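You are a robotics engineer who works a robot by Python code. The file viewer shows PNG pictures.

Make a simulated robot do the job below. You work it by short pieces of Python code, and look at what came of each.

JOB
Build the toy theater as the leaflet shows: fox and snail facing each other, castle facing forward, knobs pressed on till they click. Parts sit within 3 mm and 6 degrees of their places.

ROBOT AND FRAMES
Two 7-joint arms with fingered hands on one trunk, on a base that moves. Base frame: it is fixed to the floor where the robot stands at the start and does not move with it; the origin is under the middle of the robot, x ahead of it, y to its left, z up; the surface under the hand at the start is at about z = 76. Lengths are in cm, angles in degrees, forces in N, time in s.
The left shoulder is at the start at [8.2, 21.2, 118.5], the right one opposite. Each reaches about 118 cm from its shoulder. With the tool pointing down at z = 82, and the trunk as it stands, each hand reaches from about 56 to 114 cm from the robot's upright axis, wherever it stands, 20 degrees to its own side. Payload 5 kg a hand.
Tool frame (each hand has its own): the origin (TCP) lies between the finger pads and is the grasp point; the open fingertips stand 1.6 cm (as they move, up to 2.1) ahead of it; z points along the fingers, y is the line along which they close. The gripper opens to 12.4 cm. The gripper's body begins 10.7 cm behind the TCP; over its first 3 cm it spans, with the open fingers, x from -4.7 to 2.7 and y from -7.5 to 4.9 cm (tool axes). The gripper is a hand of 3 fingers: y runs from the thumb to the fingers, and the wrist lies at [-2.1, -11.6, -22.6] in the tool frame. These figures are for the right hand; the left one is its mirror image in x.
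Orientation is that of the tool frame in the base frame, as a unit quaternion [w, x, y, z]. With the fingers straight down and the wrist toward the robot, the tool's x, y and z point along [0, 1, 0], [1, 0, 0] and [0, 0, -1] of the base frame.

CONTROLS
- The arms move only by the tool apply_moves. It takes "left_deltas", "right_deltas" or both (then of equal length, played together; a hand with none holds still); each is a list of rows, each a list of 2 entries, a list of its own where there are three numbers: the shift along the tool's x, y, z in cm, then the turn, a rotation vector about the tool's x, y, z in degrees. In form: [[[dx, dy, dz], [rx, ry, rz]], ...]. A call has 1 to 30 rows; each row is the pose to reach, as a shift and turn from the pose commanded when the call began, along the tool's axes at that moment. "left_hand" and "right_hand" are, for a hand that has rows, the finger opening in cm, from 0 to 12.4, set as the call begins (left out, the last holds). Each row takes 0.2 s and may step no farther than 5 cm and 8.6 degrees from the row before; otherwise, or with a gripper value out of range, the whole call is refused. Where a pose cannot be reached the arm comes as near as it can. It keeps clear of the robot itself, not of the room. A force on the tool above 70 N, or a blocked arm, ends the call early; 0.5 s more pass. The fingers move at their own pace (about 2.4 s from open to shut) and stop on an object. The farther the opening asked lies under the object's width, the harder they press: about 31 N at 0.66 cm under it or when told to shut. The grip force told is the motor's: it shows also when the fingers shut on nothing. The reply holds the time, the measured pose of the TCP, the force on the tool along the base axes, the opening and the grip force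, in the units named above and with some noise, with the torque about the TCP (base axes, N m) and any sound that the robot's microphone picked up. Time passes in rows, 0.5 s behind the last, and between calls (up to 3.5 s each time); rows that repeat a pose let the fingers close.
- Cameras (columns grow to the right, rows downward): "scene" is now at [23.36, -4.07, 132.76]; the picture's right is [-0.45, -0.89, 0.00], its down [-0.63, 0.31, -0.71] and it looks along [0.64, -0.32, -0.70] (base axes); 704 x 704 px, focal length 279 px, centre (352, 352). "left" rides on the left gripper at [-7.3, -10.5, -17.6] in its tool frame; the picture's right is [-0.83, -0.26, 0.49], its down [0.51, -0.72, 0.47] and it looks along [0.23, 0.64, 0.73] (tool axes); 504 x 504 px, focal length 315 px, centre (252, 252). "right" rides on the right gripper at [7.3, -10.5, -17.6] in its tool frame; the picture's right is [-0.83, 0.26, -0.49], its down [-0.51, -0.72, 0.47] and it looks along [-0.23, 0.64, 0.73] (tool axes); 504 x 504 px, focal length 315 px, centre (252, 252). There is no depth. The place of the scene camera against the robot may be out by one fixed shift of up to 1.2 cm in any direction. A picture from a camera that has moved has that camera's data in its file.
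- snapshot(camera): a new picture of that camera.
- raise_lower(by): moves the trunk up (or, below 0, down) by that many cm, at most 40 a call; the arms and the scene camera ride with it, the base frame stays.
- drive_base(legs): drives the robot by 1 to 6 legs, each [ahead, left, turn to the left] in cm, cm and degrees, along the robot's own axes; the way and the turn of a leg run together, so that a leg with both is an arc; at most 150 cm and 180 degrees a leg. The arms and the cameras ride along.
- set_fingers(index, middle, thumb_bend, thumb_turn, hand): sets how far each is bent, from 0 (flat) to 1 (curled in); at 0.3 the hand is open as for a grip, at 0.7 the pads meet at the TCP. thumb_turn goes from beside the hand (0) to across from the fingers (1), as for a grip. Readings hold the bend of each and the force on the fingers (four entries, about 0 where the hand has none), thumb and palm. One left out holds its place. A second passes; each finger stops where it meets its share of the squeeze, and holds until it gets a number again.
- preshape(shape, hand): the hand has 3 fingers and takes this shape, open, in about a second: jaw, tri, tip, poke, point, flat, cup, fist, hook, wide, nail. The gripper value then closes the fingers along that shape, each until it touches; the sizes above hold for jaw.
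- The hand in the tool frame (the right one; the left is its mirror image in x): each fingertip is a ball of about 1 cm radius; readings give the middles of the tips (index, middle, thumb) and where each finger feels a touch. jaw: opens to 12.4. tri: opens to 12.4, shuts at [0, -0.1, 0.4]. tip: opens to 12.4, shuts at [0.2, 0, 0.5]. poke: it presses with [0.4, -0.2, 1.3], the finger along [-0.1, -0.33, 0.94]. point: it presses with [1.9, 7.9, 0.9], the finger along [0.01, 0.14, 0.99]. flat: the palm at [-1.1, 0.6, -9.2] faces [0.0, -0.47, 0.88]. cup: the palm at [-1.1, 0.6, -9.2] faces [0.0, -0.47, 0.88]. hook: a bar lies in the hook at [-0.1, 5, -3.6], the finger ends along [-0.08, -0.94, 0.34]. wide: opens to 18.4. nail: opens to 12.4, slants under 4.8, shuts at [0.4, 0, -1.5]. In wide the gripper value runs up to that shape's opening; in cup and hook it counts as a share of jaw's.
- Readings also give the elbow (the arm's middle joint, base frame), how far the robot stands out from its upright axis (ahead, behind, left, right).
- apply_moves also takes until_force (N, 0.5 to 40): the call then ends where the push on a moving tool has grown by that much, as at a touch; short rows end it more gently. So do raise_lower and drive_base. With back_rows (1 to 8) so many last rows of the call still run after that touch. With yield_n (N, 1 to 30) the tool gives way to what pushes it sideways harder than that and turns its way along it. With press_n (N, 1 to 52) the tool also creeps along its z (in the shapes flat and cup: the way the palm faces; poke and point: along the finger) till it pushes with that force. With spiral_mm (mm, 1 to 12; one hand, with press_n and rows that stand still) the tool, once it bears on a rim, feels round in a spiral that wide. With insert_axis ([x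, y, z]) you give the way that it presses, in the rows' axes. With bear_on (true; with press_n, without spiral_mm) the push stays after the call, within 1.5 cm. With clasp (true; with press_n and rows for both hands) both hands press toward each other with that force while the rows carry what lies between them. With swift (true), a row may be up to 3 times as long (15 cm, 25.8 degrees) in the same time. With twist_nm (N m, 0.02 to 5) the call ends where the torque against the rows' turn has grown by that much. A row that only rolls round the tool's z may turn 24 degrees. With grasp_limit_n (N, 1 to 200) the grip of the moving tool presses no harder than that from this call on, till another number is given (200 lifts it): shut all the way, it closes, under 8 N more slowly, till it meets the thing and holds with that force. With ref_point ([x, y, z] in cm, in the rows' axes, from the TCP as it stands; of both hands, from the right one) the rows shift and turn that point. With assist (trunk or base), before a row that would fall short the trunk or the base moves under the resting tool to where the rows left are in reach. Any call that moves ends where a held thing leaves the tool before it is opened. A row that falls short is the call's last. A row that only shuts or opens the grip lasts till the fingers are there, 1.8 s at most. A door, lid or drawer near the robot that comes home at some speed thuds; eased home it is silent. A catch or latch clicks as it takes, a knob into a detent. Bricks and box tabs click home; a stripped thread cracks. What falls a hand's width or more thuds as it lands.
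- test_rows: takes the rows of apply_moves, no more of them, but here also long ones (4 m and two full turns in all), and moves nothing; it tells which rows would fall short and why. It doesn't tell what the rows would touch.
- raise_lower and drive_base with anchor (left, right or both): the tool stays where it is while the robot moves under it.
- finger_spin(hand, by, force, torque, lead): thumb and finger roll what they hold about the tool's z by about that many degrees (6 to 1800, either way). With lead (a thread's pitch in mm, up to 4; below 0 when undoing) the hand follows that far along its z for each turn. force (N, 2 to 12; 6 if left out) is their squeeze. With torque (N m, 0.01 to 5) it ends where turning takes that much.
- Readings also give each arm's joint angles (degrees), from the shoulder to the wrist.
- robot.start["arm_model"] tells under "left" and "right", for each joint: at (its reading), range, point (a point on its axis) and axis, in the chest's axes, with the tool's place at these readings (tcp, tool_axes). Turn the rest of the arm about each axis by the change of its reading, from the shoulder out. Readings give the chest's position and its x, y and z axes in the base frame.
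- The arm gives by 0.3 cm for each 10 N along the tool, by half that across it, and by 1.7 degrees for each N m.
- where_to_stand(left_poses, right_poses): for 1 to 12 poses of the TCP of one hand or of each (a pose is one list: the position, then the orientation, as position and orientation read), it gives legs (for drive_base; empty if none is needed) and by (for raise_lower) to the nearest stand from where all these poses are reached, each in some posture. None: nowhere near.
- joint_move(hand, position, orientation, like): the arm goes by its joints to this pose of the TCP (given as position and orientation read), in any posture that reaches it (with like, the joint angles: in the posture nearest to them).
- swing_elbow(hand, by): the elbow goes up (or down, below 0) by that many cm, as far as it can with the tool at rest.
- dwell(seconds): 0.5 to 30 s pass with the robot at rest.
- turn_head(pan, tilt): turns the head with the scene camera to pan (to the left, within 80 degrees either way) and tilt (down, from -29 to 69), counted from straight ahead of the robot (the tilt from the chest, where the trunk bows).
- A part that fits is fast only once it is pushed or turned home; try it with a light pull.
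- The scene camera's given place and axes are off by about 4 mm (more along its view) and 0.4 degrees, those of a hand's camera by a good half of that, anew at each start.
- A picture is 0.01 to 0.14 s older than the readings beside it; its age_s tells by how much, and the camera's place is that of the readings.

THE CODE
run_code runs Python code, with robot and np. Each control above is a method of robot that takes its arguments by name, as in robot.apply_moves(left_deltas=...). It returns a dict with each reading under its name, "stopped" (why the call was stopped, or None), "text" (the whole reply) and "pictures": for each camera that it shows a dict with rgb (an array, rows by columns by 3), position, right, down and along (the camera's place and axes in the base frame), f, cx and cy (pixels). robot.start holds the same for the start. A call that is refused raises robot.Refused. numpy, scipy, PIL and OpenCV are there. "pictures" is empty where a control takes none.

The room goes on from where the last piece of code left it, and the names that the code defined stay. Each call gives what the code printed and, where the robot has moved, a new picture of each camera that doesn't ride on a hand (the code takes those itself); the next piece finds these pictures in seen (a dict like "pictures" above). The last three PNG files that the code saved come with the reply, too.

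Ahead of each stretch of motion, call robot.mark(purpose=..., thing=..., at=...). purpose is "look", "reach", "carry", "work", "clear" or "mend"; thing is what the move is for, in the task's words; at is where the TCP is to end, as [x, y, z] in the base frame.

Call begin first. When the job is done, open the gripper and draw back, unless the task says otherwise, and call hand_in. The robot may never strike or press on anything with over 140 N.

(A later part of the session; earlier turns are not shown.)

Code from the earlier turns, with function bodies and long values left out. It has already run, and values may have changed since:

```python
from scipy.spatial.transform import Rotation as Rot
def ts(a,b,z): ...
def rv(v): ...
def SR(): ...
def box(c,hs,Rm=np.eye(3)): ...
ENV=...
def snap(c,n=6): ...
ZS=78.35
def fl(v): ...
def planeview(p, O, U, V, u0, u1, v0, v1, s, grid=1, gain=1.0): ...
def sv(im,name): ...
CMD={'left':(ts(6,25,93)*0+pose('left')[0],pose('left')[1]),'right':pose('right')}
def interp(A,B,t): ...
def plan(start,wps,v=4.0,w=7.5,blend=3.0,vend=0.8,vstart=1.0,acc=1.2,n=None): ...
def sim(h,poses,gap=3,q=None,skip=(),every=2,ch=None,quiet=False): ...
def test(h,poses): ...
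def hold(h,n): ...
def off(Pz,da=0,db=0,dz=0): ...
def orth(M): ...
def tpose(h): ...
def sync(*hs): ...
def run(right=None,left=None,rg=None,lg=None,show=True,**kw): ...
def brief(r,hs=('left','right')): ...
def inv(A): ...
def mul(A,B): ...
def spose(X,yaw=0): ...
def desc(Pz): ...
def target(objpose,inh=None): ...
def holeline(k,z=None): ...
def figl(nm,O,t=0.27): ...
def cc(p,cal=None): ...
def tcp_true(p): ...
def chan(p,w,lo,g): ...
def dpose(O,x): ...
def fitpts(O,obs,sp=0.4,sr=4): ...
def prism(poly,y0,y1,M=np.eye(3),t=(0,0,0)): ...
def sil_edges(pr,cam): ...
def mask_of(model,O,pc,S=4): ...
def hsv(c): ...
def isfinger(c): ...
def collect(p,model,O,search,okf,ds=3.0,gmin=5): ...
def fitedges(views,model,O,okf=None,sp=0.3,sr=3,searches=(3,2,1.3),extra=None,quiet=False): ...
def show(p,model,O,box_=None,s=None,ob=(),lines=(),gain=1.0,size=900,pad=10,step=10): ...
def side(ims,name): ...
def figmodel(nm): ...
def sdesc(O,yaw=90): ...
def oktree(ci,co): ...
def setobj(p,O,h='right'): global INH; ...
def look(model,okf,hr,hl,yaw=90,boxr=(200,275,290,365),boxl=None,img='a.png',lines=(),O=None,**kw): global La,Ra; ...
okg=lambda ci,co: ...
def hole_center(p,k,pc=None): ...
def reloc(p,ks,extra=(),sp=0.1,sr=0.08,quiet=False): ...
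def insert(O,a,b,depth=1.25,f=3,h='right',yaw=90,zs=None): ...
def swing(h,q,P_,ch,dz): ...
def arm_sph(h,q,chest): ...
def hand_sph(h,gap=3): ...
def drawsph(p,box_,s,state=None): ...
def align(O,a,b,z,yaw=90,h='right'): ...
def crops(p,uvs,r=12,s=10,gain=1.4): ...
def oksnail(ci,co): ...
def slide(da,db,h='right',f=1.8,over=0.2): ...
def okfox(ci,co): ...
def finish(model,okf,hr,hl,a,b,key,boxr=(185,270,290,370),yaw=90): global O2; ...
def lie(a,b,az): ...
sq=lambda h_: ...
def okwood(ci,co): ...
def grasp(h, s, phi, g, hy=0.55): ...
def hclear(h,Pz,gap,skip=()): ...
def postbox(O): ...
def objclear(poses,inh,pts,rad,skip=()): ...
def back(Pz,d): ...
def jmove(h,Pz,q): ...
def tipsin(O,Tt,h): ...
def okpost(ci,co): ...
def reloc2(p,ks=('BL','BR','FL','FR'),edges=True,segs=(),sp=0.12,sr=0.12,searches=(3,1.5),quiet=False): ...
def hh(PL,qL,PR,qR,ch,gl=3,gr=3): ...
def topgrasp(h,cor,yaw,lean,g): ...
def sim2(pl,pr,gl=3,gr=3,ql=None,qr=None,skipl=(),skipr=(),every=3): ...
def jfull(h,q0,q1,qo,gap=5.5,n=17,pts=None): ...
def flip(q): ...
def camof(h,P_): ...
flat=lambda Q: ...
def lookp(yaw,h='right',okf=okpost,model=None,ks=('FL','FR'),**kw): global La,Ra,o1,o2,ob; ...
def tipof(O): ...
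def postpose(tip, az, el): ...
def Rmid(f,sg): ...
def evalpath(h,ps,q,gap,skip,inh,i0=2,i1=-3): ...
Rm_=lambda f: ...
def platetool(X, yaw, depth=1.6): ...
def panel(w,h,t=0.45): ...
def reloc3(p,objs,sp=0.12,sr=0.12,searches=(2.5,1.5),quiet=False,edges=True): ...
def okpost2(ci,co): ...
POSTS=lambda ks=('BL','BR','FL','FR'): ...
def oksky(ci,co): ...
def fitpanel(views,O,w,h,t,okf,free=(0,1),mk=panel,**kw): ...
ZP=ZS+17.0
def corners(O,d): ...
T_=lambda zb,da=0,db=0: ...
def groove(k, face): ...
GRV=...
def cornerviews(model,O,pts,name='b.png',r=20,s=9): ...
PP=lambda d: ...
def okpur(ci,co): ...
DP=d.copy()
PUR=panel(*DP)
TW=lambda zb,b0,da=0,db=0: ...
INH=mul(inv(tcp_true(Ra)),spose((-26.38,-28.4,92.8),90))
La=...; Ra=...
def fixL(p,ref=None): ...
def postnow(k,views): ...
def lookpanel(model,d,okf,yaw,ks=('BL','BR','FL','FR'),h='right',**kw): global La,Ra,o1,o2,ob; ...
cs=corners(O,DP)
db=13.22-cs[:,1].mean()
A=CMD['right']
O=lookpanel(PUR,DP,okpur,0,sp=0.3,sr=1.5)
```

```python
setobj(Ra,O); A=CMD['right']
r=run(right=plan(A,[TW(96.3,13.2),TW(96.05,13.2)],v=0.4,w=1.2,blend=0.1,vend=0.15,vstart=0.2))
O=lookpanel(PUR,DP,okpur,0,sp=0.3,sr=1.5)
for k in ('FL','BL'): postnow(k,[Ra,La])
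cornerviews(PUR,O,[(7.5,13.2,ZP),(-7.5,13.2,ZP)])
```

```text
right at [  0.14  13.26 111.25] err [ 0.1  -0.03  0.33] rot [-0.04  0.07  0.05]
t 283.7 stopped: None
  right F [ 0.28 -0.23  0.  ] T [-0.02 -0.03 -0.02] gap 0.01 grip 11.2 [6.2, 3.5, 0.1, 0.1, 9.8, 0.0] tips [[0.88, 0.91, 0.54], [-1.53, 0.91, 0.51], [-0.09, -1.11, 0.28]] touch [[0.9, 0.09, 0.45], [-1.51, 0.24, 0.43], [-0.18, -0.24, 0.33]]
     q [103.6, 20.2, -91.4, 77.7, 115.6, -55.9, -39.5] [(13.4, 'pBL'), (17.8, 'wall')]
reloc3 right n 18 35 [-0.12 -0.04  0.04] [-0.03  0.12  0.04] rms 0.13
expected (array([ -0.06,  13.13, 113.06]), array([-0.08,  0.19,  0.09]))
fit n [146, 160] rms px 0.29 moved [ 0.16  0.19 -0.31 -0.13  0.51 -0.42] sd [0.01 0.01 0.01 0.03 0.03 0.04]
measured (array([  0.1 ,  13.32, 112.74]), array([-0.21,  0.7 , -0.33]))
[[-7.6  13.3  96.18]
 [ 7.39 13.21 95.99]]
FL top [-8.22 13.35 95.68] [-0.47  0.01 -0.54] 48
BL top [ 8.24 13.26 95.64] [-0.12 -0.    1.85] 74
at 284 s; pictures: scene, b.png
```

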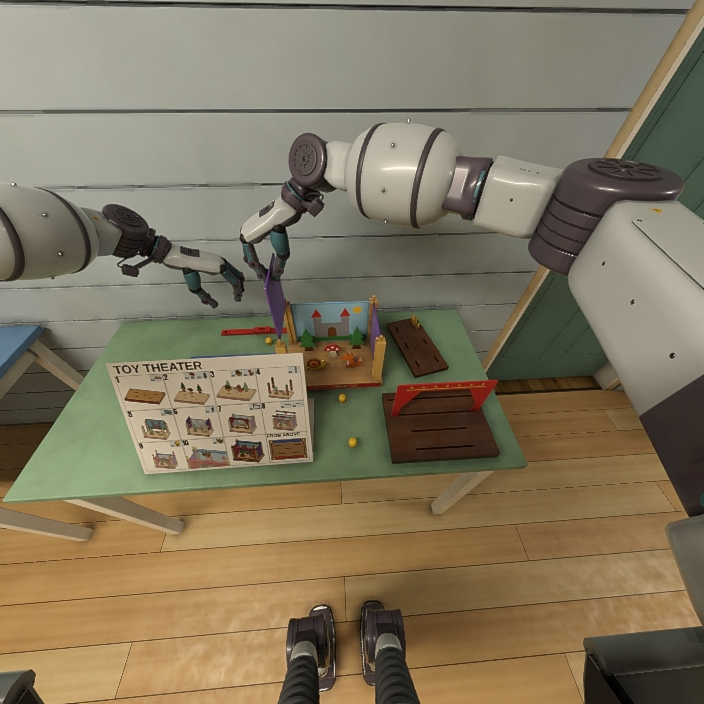

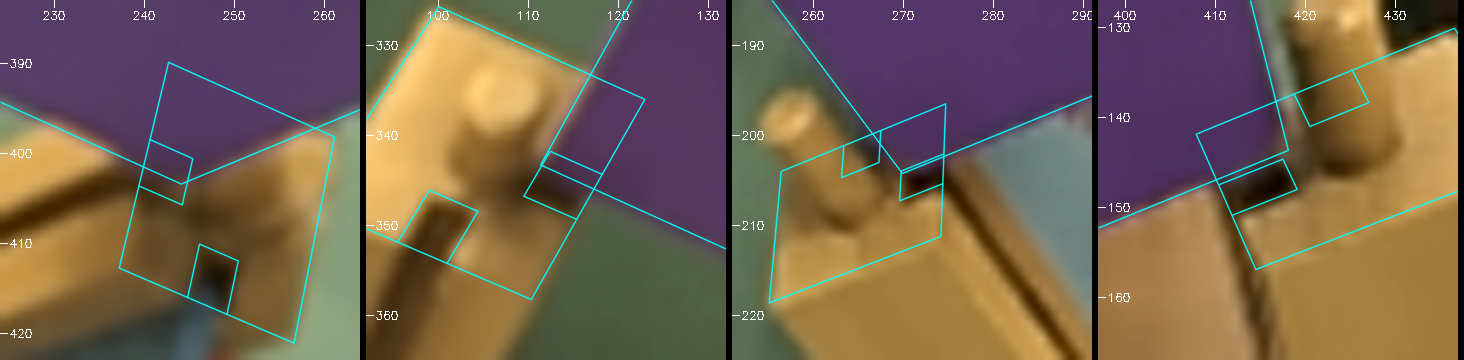

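```python
def TP(O,d,cs):
    # tool pose that takes the panel's two bottom corners to cs (stage), keeping the panel's lean
    c0=ts(*cs[0]);c1=ts(*cs[1]); x=(c1-c0)/np.linalg.norm(c1-c0); x0=O[1][:,0]; v=np.cross(x0,x)
    Rn=Rot.from_rotvec(v).as_matrix()@O[1]; return target(((c0+c1)/2+Rn[:,2]*d[1],Rn))
setobj(Ra,O); A=CMD['right']
T1=TP(O,DP,[(-7.52,13.23,95.97),(7.47,13.22,95.78)])
r=run(right=[interp(A,T1,0.6),T1])
O=lookpanel(PUR,DP,okpur,0,sp=0.3,sr=1.5)
cornerviews(PUR,O,[(7.5,13.2,ZP),(-7.5,13.2,ZP)],r=14,s=13)
```

```text
right at [  0.19  13.17 111.18] err [ 0.13 -0.02  0.12] rot [ 0.03 -0.2   0.23]
t 284.3 stopped: None
  right F [-0.11 -0.34 -0.3 ] T [-0.04  0.02  0.01] gap 0.01 grip 11.3 [6.3, 3.6, 0.0, 0.0, 9.8, 0.0] tips [[0.88, 0.91, 0.54], [-1.53, 0.91, 0.51], [-0.09, -1.11, 0.28]] touch [[0.89, 0.1, 0.43], [-1.48, 0.26, 0.4], [-0.09, -0.23, 0.37]]
     q [103.3, 20.1, -91.1, 77.2, 115.8, -56.3, -40.5] [(13.2, 'pBL'), (17.5, 'wall')]
reloc3 right n 18 33 [-0.04  0.01 -0.02] [-0.05  0.09 -0.  ] rms 0.1
expected (array([  0.24,  13.27, 112.61]), array([-0.23,  0.61,  0.19]))
fit n [142, 163] rms px 0.28 moved [-0.   -0.01  0.01  0.05  0.02  0.03] sd [0.01 0.01 0.01 0.03 0.03 0.04]
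measured (array([  0.24,  13.25, 112.62]), array([-0.18,  0.64,  0.22]))
[[-7.44 13.17 96.05]
 [ 7.55 13.23 95.88]]
at 284 s; pictures: scene, b.png
```

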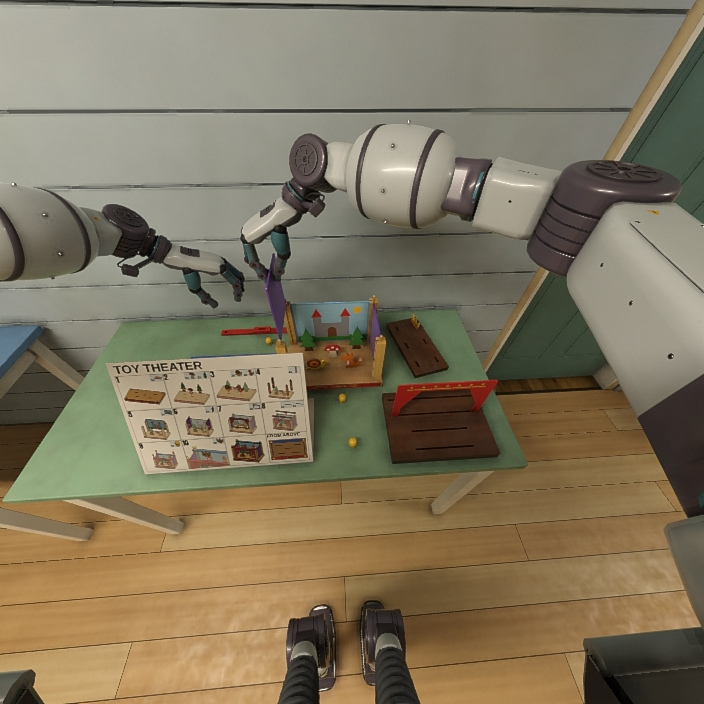

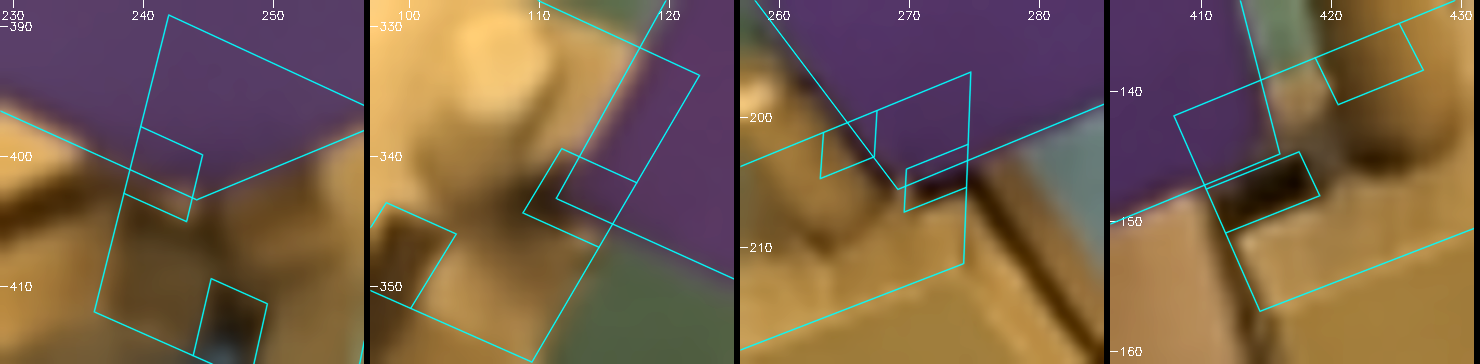

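```python
setobj(Ra,O); A=CMD['right']
r=run(right=[off(A,-0.02,0,-0.18),off(A,-0.04,0,-0.36)])
O=lookpanel(PUR,DP,okpur,0,sp=0.3,sr=1.5)
cornerviews(PUR,O,[(7.5,13.2,ZP),(-7.5,13.2,ZP)],r=14,s=13)
```

```text
right at [  0.04  13.38 110.75] err [-0.04  0.21 -0.02] rot [-0.01 -0.06 -0.03]
t 285.1 stopped: None
  right F [-0.93 -0.38 -0.7 ] T [0.01 0.03 0.01] gap 0.01 grip 11.2 [6.2, 3.5, 0.0, 0.0, 9.8, 0.0] tips [[0.88, 0.91, 0.54], [-1.53, 0.91, 0.51], [-0.09, -1.11, 0.28]] touch [[0.87, 0.11, 0.42], [-1.56, 0.22, 0.38], [-0.19, -0.22, 0.39]]
     q [103.0, 20.1, -91.2, 77.2, 115.6, -56.2, -40.5] [(12.8, 'pBL'), (17.5, 'wall')]
reloc3 right n 16 30 [ 0.14 -0.06 -0.12] [-0.11  0.08 -0.02] rms 0.15
expected (array([  0.28,  13.37, 112.09]), array([-0.29,  0.65,  0.18]))
fit n [118, 154] rms px 0.22 moved [-0.06 -0.1   0.15  0.11  0.65  0.26] sd [0.01 0.01 0.   0.03 0.04 0.04]
measured (array([  0.22,  13.27, 112.24]), array([-0.19,  1.3 ,  0.43]))
[[-7.65 13.16 95.76]
 [ 7.34 13.27 95.42]]
at 285 s; pictures: scene, b.png
```

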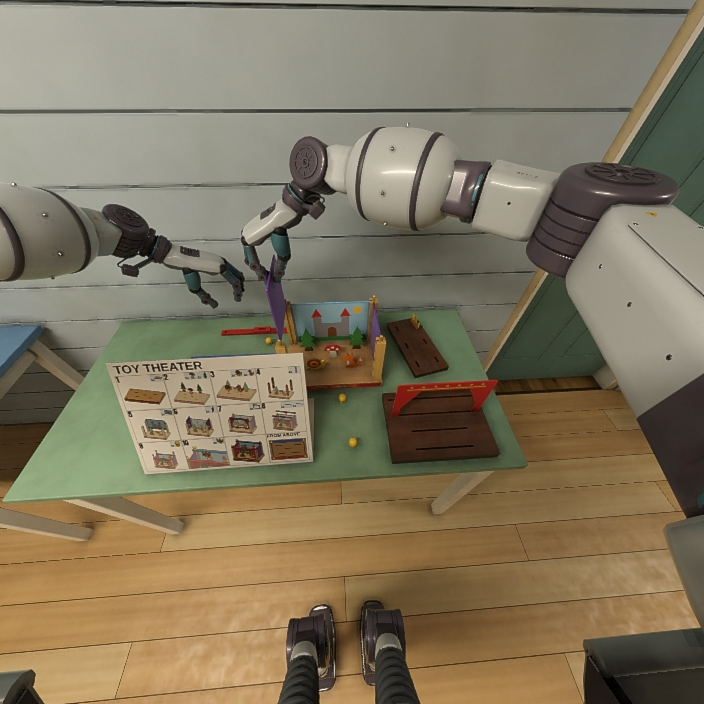

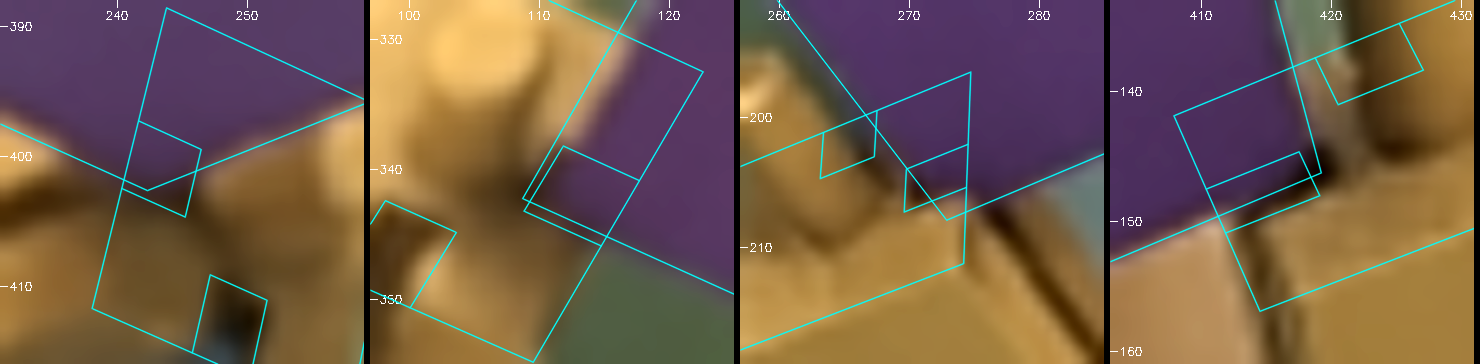

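```python
setobj(Ra,O); A=CMD['right']
def about(P_,X,rvec):
    Rm=SR()@rv(rvec)@SR().T; c=ts(*X); return (c+Rm@(P_[0]-c),Rm@P_[1])
Xb=(7.4,13.25,95.45)
r=run(right=[about(A,Xb,[0,0.7,0]),about(A,Xb,[0,1.1,-0.2]),about(A,Xb,[0,1.1,-0.4])])
O=lookpanel(PUR,DP,okpur,0,sp=0.3,sr=1.5)
for k in ('FL','BL'): postnow(k,[Ra,La])
cornerviews(PUR,O,[(7.5,13.2,ZP),(-7.5,13.2,ZP)],r=14,s=13)
```

```text
right at [  0.45  13.28 110.94] err [-0.   -0.05  0.2 ] rot [ 0.15 -0.38 -0.1 ]
t 285.8 stopped: None
  right F [-0.6 -0.8 -0.6] T [ 0.    0.   -0.03] gap 0.01 grip 10.6 [6.1, 3.6, 0.0, 0.1, 9.7, 0.1] tips [[0.88, 0.91, 0.54], [-1.53, 0.91, 0.51], [-0.09, -1.11, 0.28]] touch [[0.88, 0.17, 0.42], [-1.51, 0.24, 0.38], [-0.14, -0.17, 0.39]]
     q [102.9, 19.9, -90.9, 76.4, 116.1, -56.7, -40.3] [(12.9, 'pBL'), (17.1, 'wall')]
reloc3 right n 19 30 [-0.09 -0.04 -0.06] [-0.05  0.07  0.05] rms 0.16
expected (array([  0.4 ,  13.21, 112.49]), array([-0.08,  2.09, -0.01]))
fit n [150, 164] rms px 0.32 moved [ 0.04  0.08 -0.13 -0.12 -0.61 -0.25] sd [0.01 0.01 0.   0.03 0.03 0.04]
measured (array([  0.44,  13.3 , 112.36]), array([-0.2 ,  1.48, -0.26]))
[[-7.48 13.28 95.9 ]
 [ 7.51 13.21 95.51]]
FL top [-8.22 13.22 95.69] [-0.04 -0.02  1.09] 53
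BL top [ 8.21 13.23 95.66] [-0.12 -0.05  2.1 ] 70
at 286 s; pictures: scene, b.png
```

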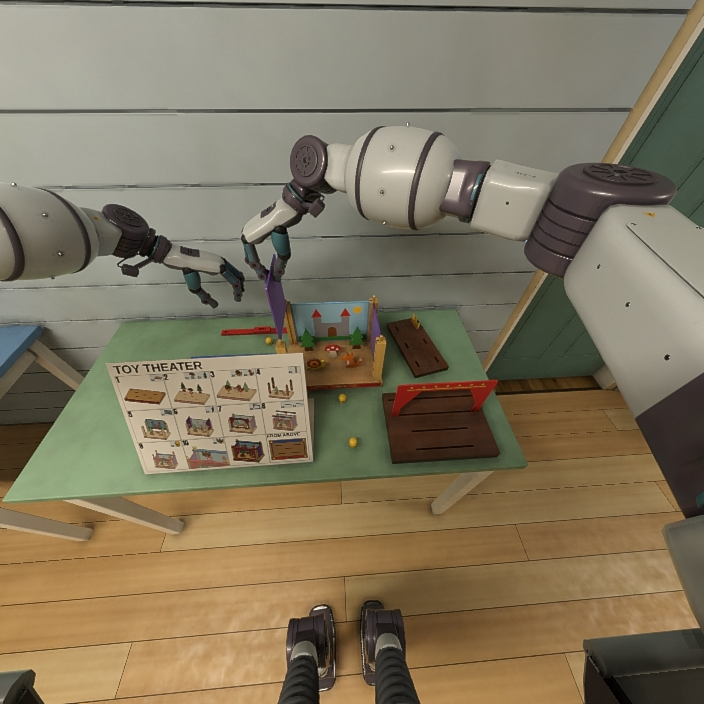

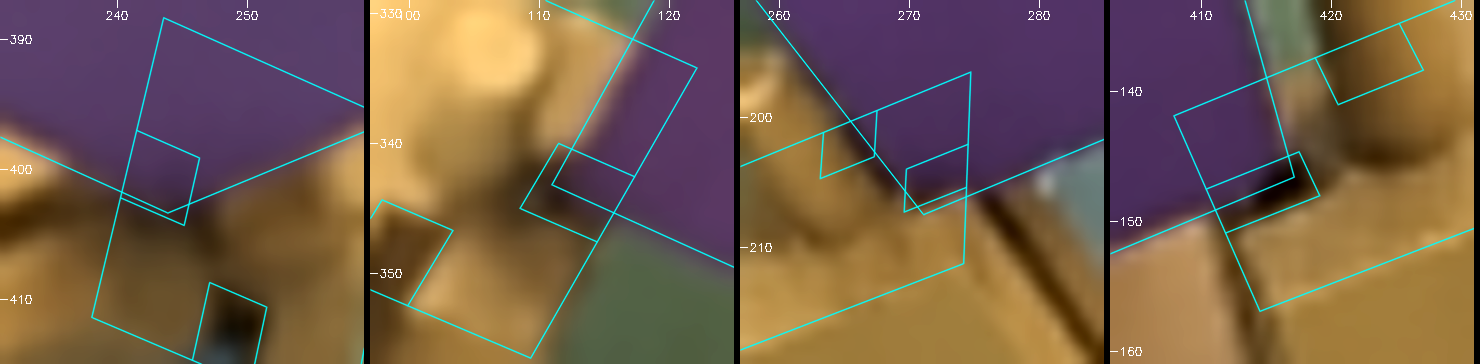

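```python
setobj(Ra,O); A=CMD['right']; Xb=(7.5,13.21,95.5)
r=run(right=[off(about(A,Xb,[0,-0.2,0.15]),dz=-0.12),off(about(A,Xb,[0,-0.4,0.15]),dz=-0.25),off(about(A,Xb,[0,-0.6,0.15]),dz=-0.4)])
O=lookpanel(PUR,DP,okpur,0,sp=0.3,sr=1.5)
cornerviews(PUR,O,[(7.5,13.2,ZP),(-7.5,13.2,ZP)],r=14,s=13)
```

```text
right at [  0.22  13.24 110.3 ] err [ 0.06  0.03 -0.08] rot [ 0.04  0.08 -0.24]
t 286.9 stopped: None
  right F [-0.19 -0.06 -0.6 ] T [-0.    0.01 -0.02] gap 0.06 grip 11.1 [6.3, 4.2, 0.0, 0.0, 10.3, 0.0] tips [[0.88, 0.91, 0.54], [-1.52, 0.91, 0.45], [-0.04, -1.06, 0.36]] touch [[0.85, 0.17, 0.42], [-1.47, 0.07, 0.42], [0.0, -0.3, 0.44]]
     q [103.0, 20.2, -91.9, 77.2, 116.0, -55.5, -40.3] [(12.4, 'pBL'), (17.5, 'wall')]
reloc3 right n 17 33 [-0.13 -0.03 -0.16] [-0.08  0.01  0.07] rms 0.12
expected (array([  0.19,  13.26, 111.62]), array([-0.23,  0.97, -0.28]))
fit n [147, 164] rms px 0.28 moved [-0.04 -0.11  0.21  0.52 -1.22 -0.27] sd [0.01 0.01 0.01 0.03 0.03 0.04]
measured (array([  0.16,  13.16, 111.83]), array([ 0.28, -0.26, -0.56]))
[[-7.26 13.31 95.14]
 [ 7.73 13.16 95.21]]
at 287 s; pictures: scene, b.png
```

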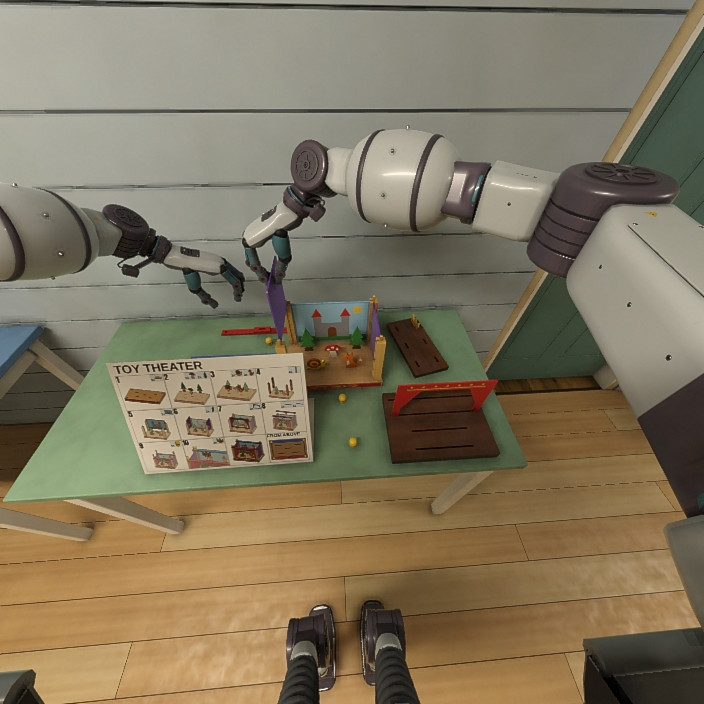

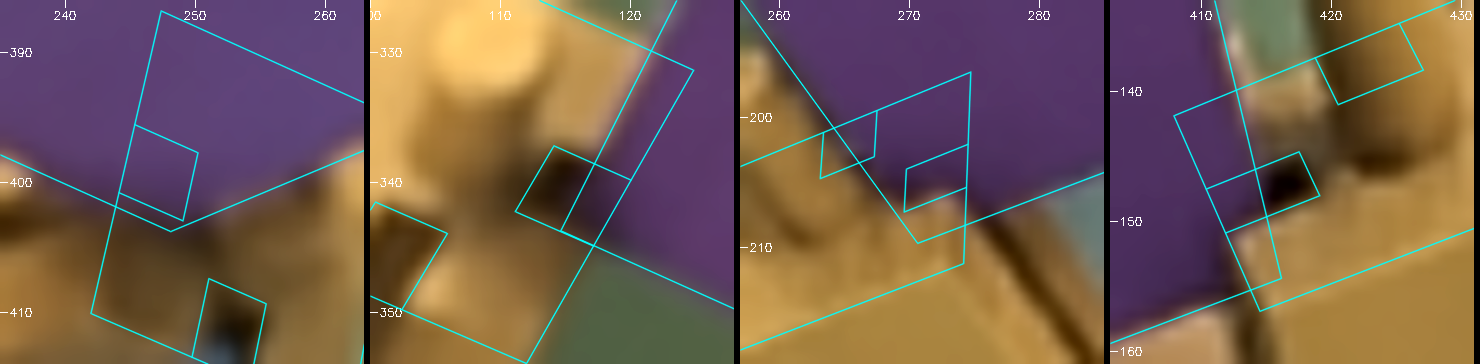

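```python
robot.mark(purpose='carry',thing='side wall',at=fl(TW(ZS,13.2)[0]))
setobj(Ra,O)
r=run(right=[TW(z,13.2,0.0,0.02) for z in (95.0,94.6,94.0,93.2,92.2,91.0)],until_force=3)
O=lookpanel(PUR,DP,okpur,0,sp=0.3,sr=1.5)
cornerviews(PUR,O,[(7.5,13.2,ZP),(-7.5,13.2,ZP)],r=24,s=7)
```

```text
right at [ -0.07  13.26 106.07] err [0.02 0.01 0.12] rot [-0.15 -0.2   0.21]
t 289.1 stopped: None
  right F [-0.33  0.42 -0.6 ] T [-0.01  0.01 -0.01] gap 0.06 grip 10.9 [6.5, 4.0, 0.0, 0.0, 10.4, 0.0] tips [[0.88, 0.91, 0.54], [-1.52, 0.91, 0.45], [-0.04, -1.06, 0.36]] touch [[0.89, 0.05, 0.38], [-1.53, 0.05, 0.37], [0.05, -0.27, 0.33]]
     q [100.2, 19.6, -92.5, 76.2, 114.7, -54.4, -42.3] [(8.8, 'pBL'), (17.5, 'wall')]
reloc3 right n 17 32 [ 0.06 -0.08  0.03] [-0.01  0.03 -0.02] rms 0.09
expected (array([  0.07,  13.15, 107.81]), array([-0.15, -0.17,  0.19]))
fit n [131, 142] rms px 0.31 moved [-0.01  0.06 -0.15  0.07  0.01 -0.6 ] sd [0.   0.01 0.01 0.03 0.04 0.04]
measured (array([  0.06,  13.21, 107.66]), array([-0.08, -0.17, -0.41]))
[[-7.39 13.25 90.98]
 [ 7.61 13.14 91.02]]
at 289 s; pictures: scene, b.png
```

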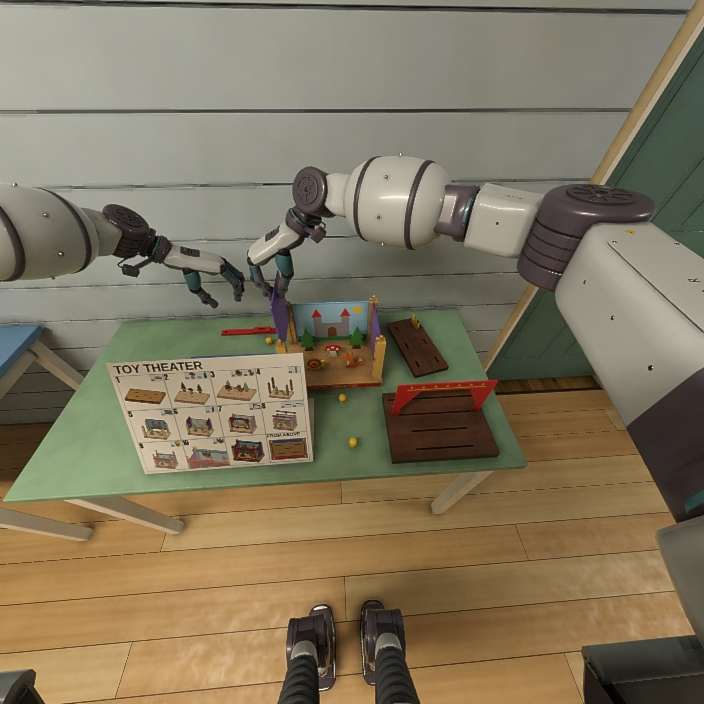

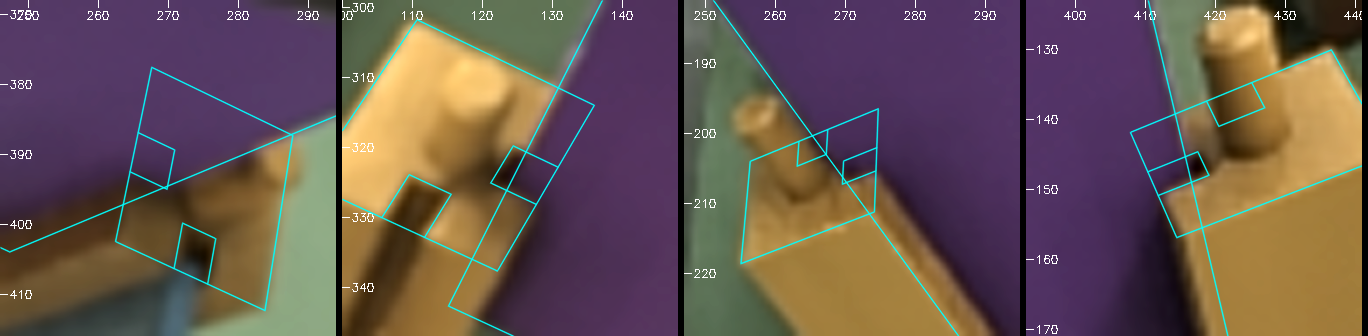

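```python
setobj(Ra,O); A=CMD['right']; H_=91.0-ZS
print(sim2([CMD['left']],[off(A,dz=-H_)],4.4,2.2,every=0))
zs=list(np.linspace(0,H_-2,8)[1:])+[H_-1.1,H_-0.5,H_-0.1,H_+0.25,H_+0.55]
r=run(right=[off(A,-0.08,0,-z) for z in zs],until_force=3.5)
Ra=snap('right');La=fixL(snap('left'));o1=reloc3(Ra,POSTS())
O=mul(tcp_true(Ra),INH); print(sdesc(O,0),corners(O,DP))
OW=spose((0,13.2,ZS+DP[1]),0)
side([show(Ra,PUR,OW,(80,200,400,450),3,(),lines=GRV,step=50),show(La,PUR,OW,(240,110,480,310),3,(),lines=GRV,step=50)],'a.png')
```

```text
rows 1 min hh 6.1 L (9.7, 'pBL') R (4.5, 'pBL') err 0.0
(array([ 112.98,   46.73, -125.47,   71.36,  -23.29,   47.22,   97.31]), array([ 91.97,  17.65, -94.6 ,  71.21, 112.65, -49.56, -48.72]))
right at [-0.1  13.42 93.78] err [-0.01  0.25  0.55] rot [ 0.   -0.08 -0.01]
t 295.1 stopped: stopped in row 12 (right hand): the force on the tool changed by as much as was asked; the commanded pose now lies on the row's line, as far along as the tool got
  * stopped in row 12 (right hand) the force on the tool changed by as much as was asked; the commanded pose now lies on the row's line, as far along as the tool got
  right F [ 0.48 -1.63  1.2 ] T [-0.03 -0.02  0.02] gap 0.08 grip 10.7 [6.6, 4.1, 0.1, 0.0, 10.9, 0.0] tips [[0.88, 0.91, 0.54], [-1.52, 0.91, 0.45], [-0.04, -1.06, 0.36]] touch [[0.93, 0.1, 0.45], [-1.52, 0.18, 0.45], [0.05, -0.21, 0.43]]
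     q [92.1, 17.7, -94.7, 71.8, 112.3, -49.2, -48.1] [(4.7, 'pBL'), (14.1, 'pFR')]
reloc3 right n 1 64 [-0.07 -0.12 -0.02] [ 0.01  0.01 -0.03] rms 0.11
(array([-0.09, 13.34, 95.32]), array([-0.06, -0.24, -0.46])) [[-7.52 13.38 78.63]
 [ 7.47 13.26 78.69]]
at 295 s; pictures: scene, a.png
```

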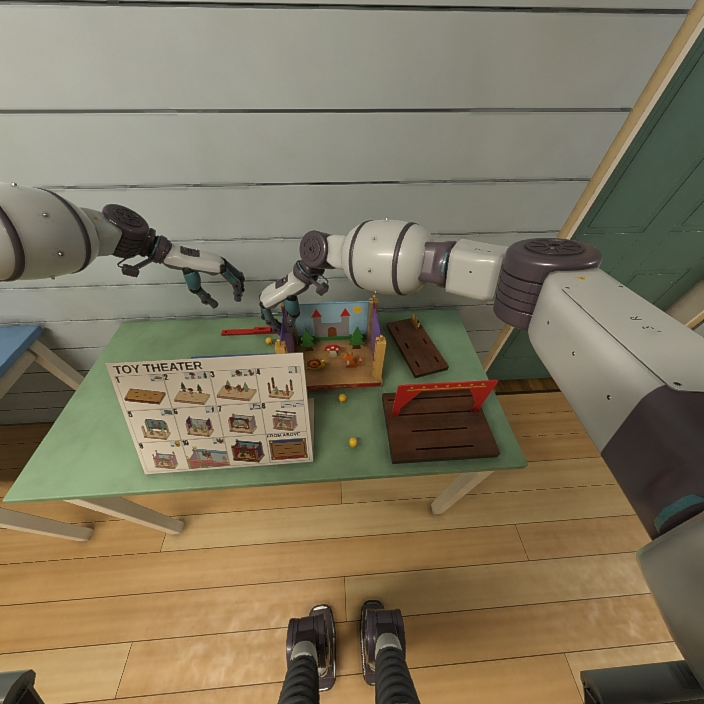

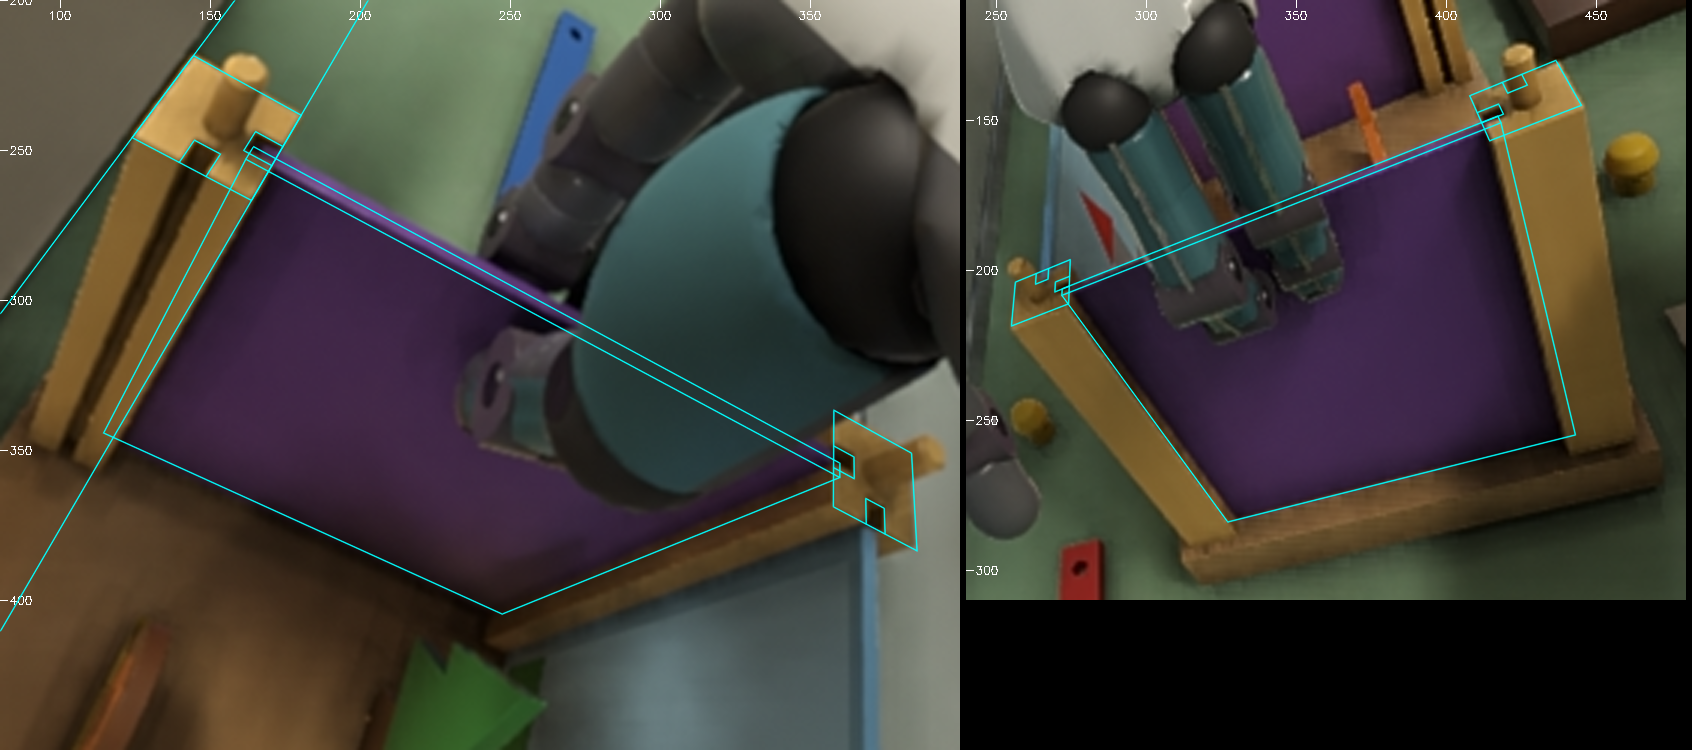

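```python
ENV['wL']=box([0,13.2,ZS+8.35],[7.5,0.25,8.35]); sync('right','left'); A=CMD['right']
g3=off(platetool((-20.92,-28.42,92.85),0),db=-0.15)
pr=hold('right',2)+plan(A,[off(A,dz=8),(ts(-15,-22,102),interp(A,g3,0.8)[1]),off(g3,dz=5),g3],blend=[3,4,2],vstart=0.5,vend=0.25,w=8)
q=sim('right',pr,gap=2.2,skip=('red','wL'),every=3); test('right',pr)
f3=platetool((-8.2,0,ZS+16.8),0)
q2=sim('right',plan(g3,[off(g3,dz=23),off(f3,dz=20),f3],blend=2),q=q,every=3,gap=0.5,skip=('red',))
```

```text
0 [-0.1  13.42 93.78] [ 92.  18. -95.  71. 112. -49. -48.] 0.0 [(4.6, 'pBL'), (14.1, 'pFR')]
    3 [-0.1  13.42 97.08] [ 94.  18. -94.  73. 113. -51. -46.] 0.0 [(4.6, 'pBL'), (16.9, 'pFR')]
    6 [ -3.08   6.35 101.82] [ 102.   30. -100.   91.  104.  -42.  -22.] 0.01 [(5.4, 'pFL'), (22.6, 'pFR')]
    9 [ -7.65  -4.52 101.89] [ 110.   44. -111.  109.   79.  -35.   18.] 0.0 [(6.0, 'pFR'), (22.8, 'pFR')]
    12 [-12.22 -15.39 101.96] [ 110.   58. -112.  123.   57.  -44.   48.] 0.0 [(3.2, 'pFR'), (26.4, 'pFR')]
    15 [-17.8  -25.06  99.45] [ 107.   70. -113.  132.   41.  -56.   70.] 0.0 [(9.6, 'pFR'), (30.6, 'pFR')]
    18 [-20.82 -28.37  93.58] [ 100.   72. -115.  133.   29.  -59.   82.] 0.0 [(13.6, 'pFR'), (29.4, 'pFR')]
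    20 [-20.82 -28.37  91.7 ] [  99.   72. -116.  132.   27.  -58.   84.] 0.01 [(11.8, 'prack'), (28.3, 'pFR')]
sim right 21 rows hand (3.0, 'pFR', 11) arm (14.1, 'pFR', 0) err 0.01 margin 10 q [  99.   72. -116.  132.   27.  -58.   84.]
test: every row is in reach
    0 [-20.82 -28.37  93.29] [ 100.   72. -115.  133.   29.  -59.   82.] 0.0 [(13.4, 'prack'), (29.2, 'pFR')]
    3 [-20.82 -28.37 103.88] [ 110.   76. -110.  138.   44.  -65.   74.] 0.0 [(16.1, 'pFR'), (36.2, 'pFR')]
    6 [-20.05 -26.64 114.67] [ 120.   74. -104.  138.   60.  -73.   70.] 0.0 [(21.3, 'pFR'), (43.2, 'pFR')]
    9 [-15.19 -15.73 114.54] [ 118.   56. -103.  132.   58.  -76.   82.] 0.0 [(16.2, 'pFR'), (37.5, 'leaflet')]
    12 [-10.33  -4.82 114.39] [ 116.   40. -101.  122.   59.  -78.   88.] 0.0 [(15.4, 'leaflet'), (31.3, 'leaflet')]
    15 [ -8.1    0.2  107.13] [ 111.   32. -104.  116.   52.  -76.   92.] 0.0 [(9.1, 'leaflet'), (22.6, 'leaflet')]
    18 [-8.1   0.2  97.35] [ 104.   31. -109.  114.   43.  -73.   96.] 0.0 [(5.9, 'leaflet'), (13.8, 'leaflet')]
    20 [-8.1   0.2  94.33] [ 101.   30. -110.  112.   40.  -72.   97.] 0.0 [(5.6, 'leaflet'), (11.3, 'leaflet')]
sim right 21 rows hand (5.6, 'leaflet', 19) arm (11.3, 'leaflet', 20) err 0.0 margin 5 q [ 101.   30. -110.  112.   40.  -72.   97.]
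at 295 s; pictures: scene
```

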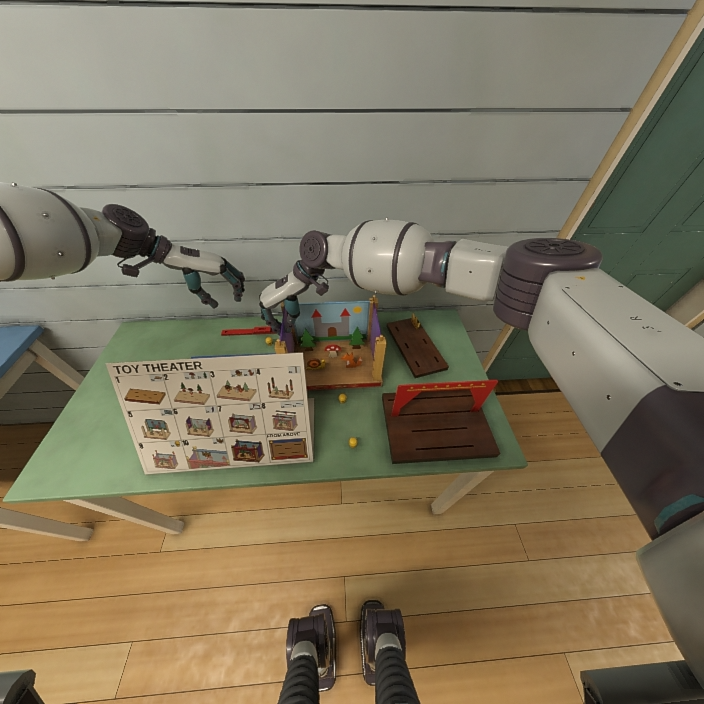

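```python
robot.mark(purpose='reach',thing='proscenium',at=fl(g3[0]))
r=run(right=pr,rg=2.4)
Ra=snap('right'); La=fixL(snap('left')); reloc3(Ra,POSTS(('FR','BR'))); print(desc(tcp_true(Ra)))
sv(planeview(Ra,(0,0,92.85),(0,-1,0),(1,0,0),14,43,-27,-16,48,grid=1,gain=1.2),'b.png')
side([show(La,PUR,OW,(230,0,504,310),3,(),lines=GRV,step=50)],'a.png')
```

```text
right at [-20.86 -28.56  91.61] err [-0.04 -0.19 -0.09] rot [0.44 0.06 0.05]
t 301.0 stopped: None
  right F [-0.38 -0.11 -0.5 ] T [0.01 0.01 0.  ] gap 2.36 grip 0.0 [0.1, 0.0, 0.1, 0.1, 0.0, 0.1] tips [[0.92, 2.17, 0.52], [-1.54, 2.15, 0.56], [-0.01, -2.33, 0.34]] touch None
     q [94.8, 72.5, -111.4, 132.1, 27.1, -58.5, 82.2] [(0.7, 'red'), (19.5, 'red')]
reloc2: nothing
reloc3 right n 0 18 [-0.01  0.11  0.06] [ 0.02 -0.03  0.05] rms 0.07
(array([-20.85, -28.43,  91.68]), array([-126.93, -127.14,   -0.47]))
at 301 s; pictures: scene, b.png, a.png
```

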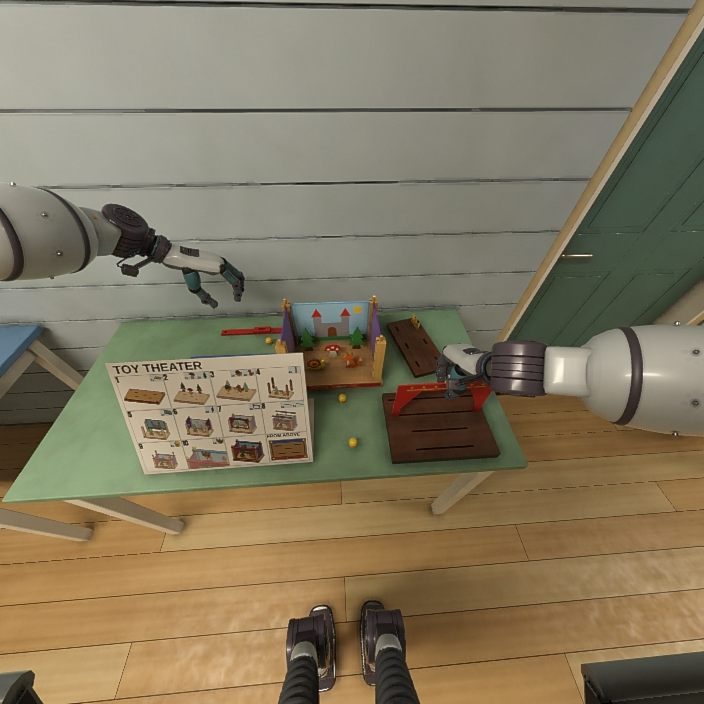

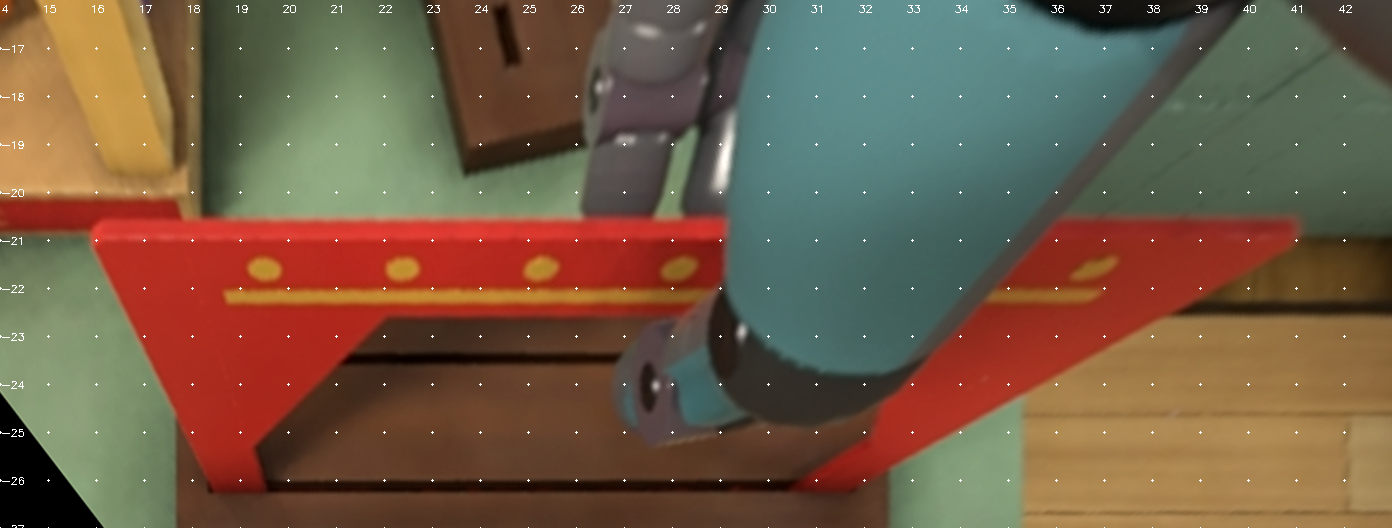

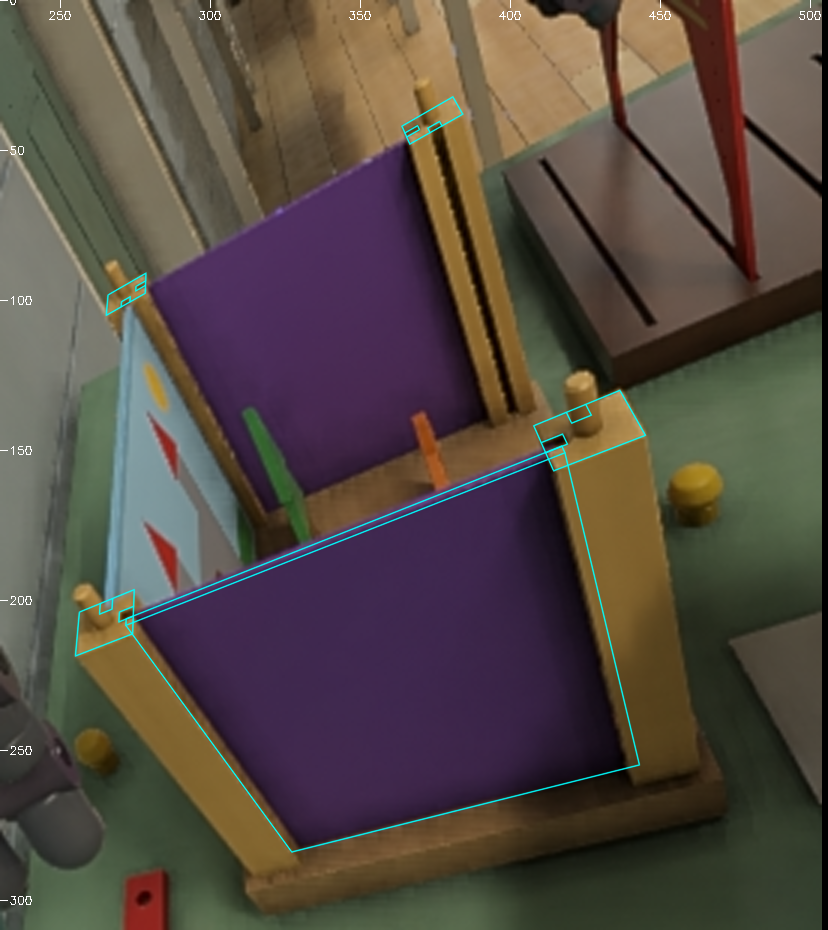

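```python
r=run(right=hold('right',4),rg=0,grasp_limit_n=11)
Ra=snap('right'); INH=mul(inv(tcp_true(Ra)),spose((-20.9,-28.5,92.95),-90)); sync('right','left'); A=CMD['right']; ENV.pop('red')
DR=np.array([25.05,16.75,0.36]); RED=panel(*DR)
TR=lambda zb,da=0,db=0: target(spose((-8.2+da,db,zb+DR[1]),-90))
hv=TR(99.0)
pr=plan(A,[off(A,dz=23.0),off(hv,da=-1.5,db=-13,dz=0.2),hv],v=3.2,w=6.5,blend=[2.5,6],vstart=0.5,vend=0.4,acc=0.7)
sim2([CMD['left']],pr,4.4,0.5,every=0); oc=objclear(pr[7:],INH,PP(DR),0.25); print(oc,objclear(pr[7:],INH,PP(DR),0.25,skip=('pBL','pFL','pBR','pFR','wR','wL','sky')), len(pr)); test('right',pr)
if oc[0]>0.8 and r['right_grasp_force']>8:
    robot.mark(purpose='carry',thing='proscenium',at=fl(off(hv,dz=-20)[0]))
    r=run(right=pr)
    Ra=snap('right');La=fixL(snap('left'));o1=reloc3(Ra,POSTS())
    O=mul(tcp_true(Ra),INH)
    side([show(Ra,RED,O,(0,100,440,504),2,o1,lines=GRV,step=50),show(La,RED,O,(250,0,480,200),3,(),lines=GRV,step=50)],'a.png')
```

```text
right at [-20.86 -28.57  91.63] err [ 0.   -0.02  0.01] rot [ 0.03 -0.04 -0.1 ]
t 303.2 stopped: None
  right F [0.07 0.03 0.04] T [ 0.04 -0.02 -0.06] gap 0.01 grip 11.5 [9.2, 2.2, 0.0, 0.1, 11.1, 0.0] tips [[0.88, 0.64, 0.55], [-1.4, 0.94, 0.45], [-0.02, -1.23, 0.44]] touch [[0.9, -0.02, 0.44], [-1.53, 0.05, 0.31], [-0.04, -0.44, 0.41]]
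     q [94.8, 72.5, -111.4, 132.2, 27.1, -58.6, 82.4] [(-0.4, 'red'), (19.6, 'red')]
rows 22 min hh 26.0 L (9.8, 'pBL') R (12.5, 'prack') err 0.0
(1.3, 'pFL', 13) (7.9, 'leaflet', 8) 22
test: every row is in reach
right at [ -8.02   0.34 114.28] err [ 0.14  0.42 -0.15] rot [-0.47  0.37 -0.13]
t 308.0 stopped: None
  right F [ 0.61 -0.66 -0.5 ] T [-0.    0.01  0.01] gap 0.01 grip 11.8 [8.2, 3.1, 0.0, 0.1, 11.3, 0.0] tips [[0.96, 0.71, 0.52], [-1.4, 0.94, 0.45], [0.04, -1.19, 0.43]] touch [[0.87, 0.0, 0.4], [-1.63, 0.16, 0.39], [0.21, -0.34, 0.36]]
     q [112.7, 33.3, -97.5, 116.5, 58.6, -81.1, 87.3] [(13.8, 'leaflet'), (29.4, 'leaflet')]
reloc3 right n 21 42 [-0.02 -0.01 -0.03] [-0.04  0.01  0.08] rms 0.11
at 308 s; pictures: scene, a.png
```

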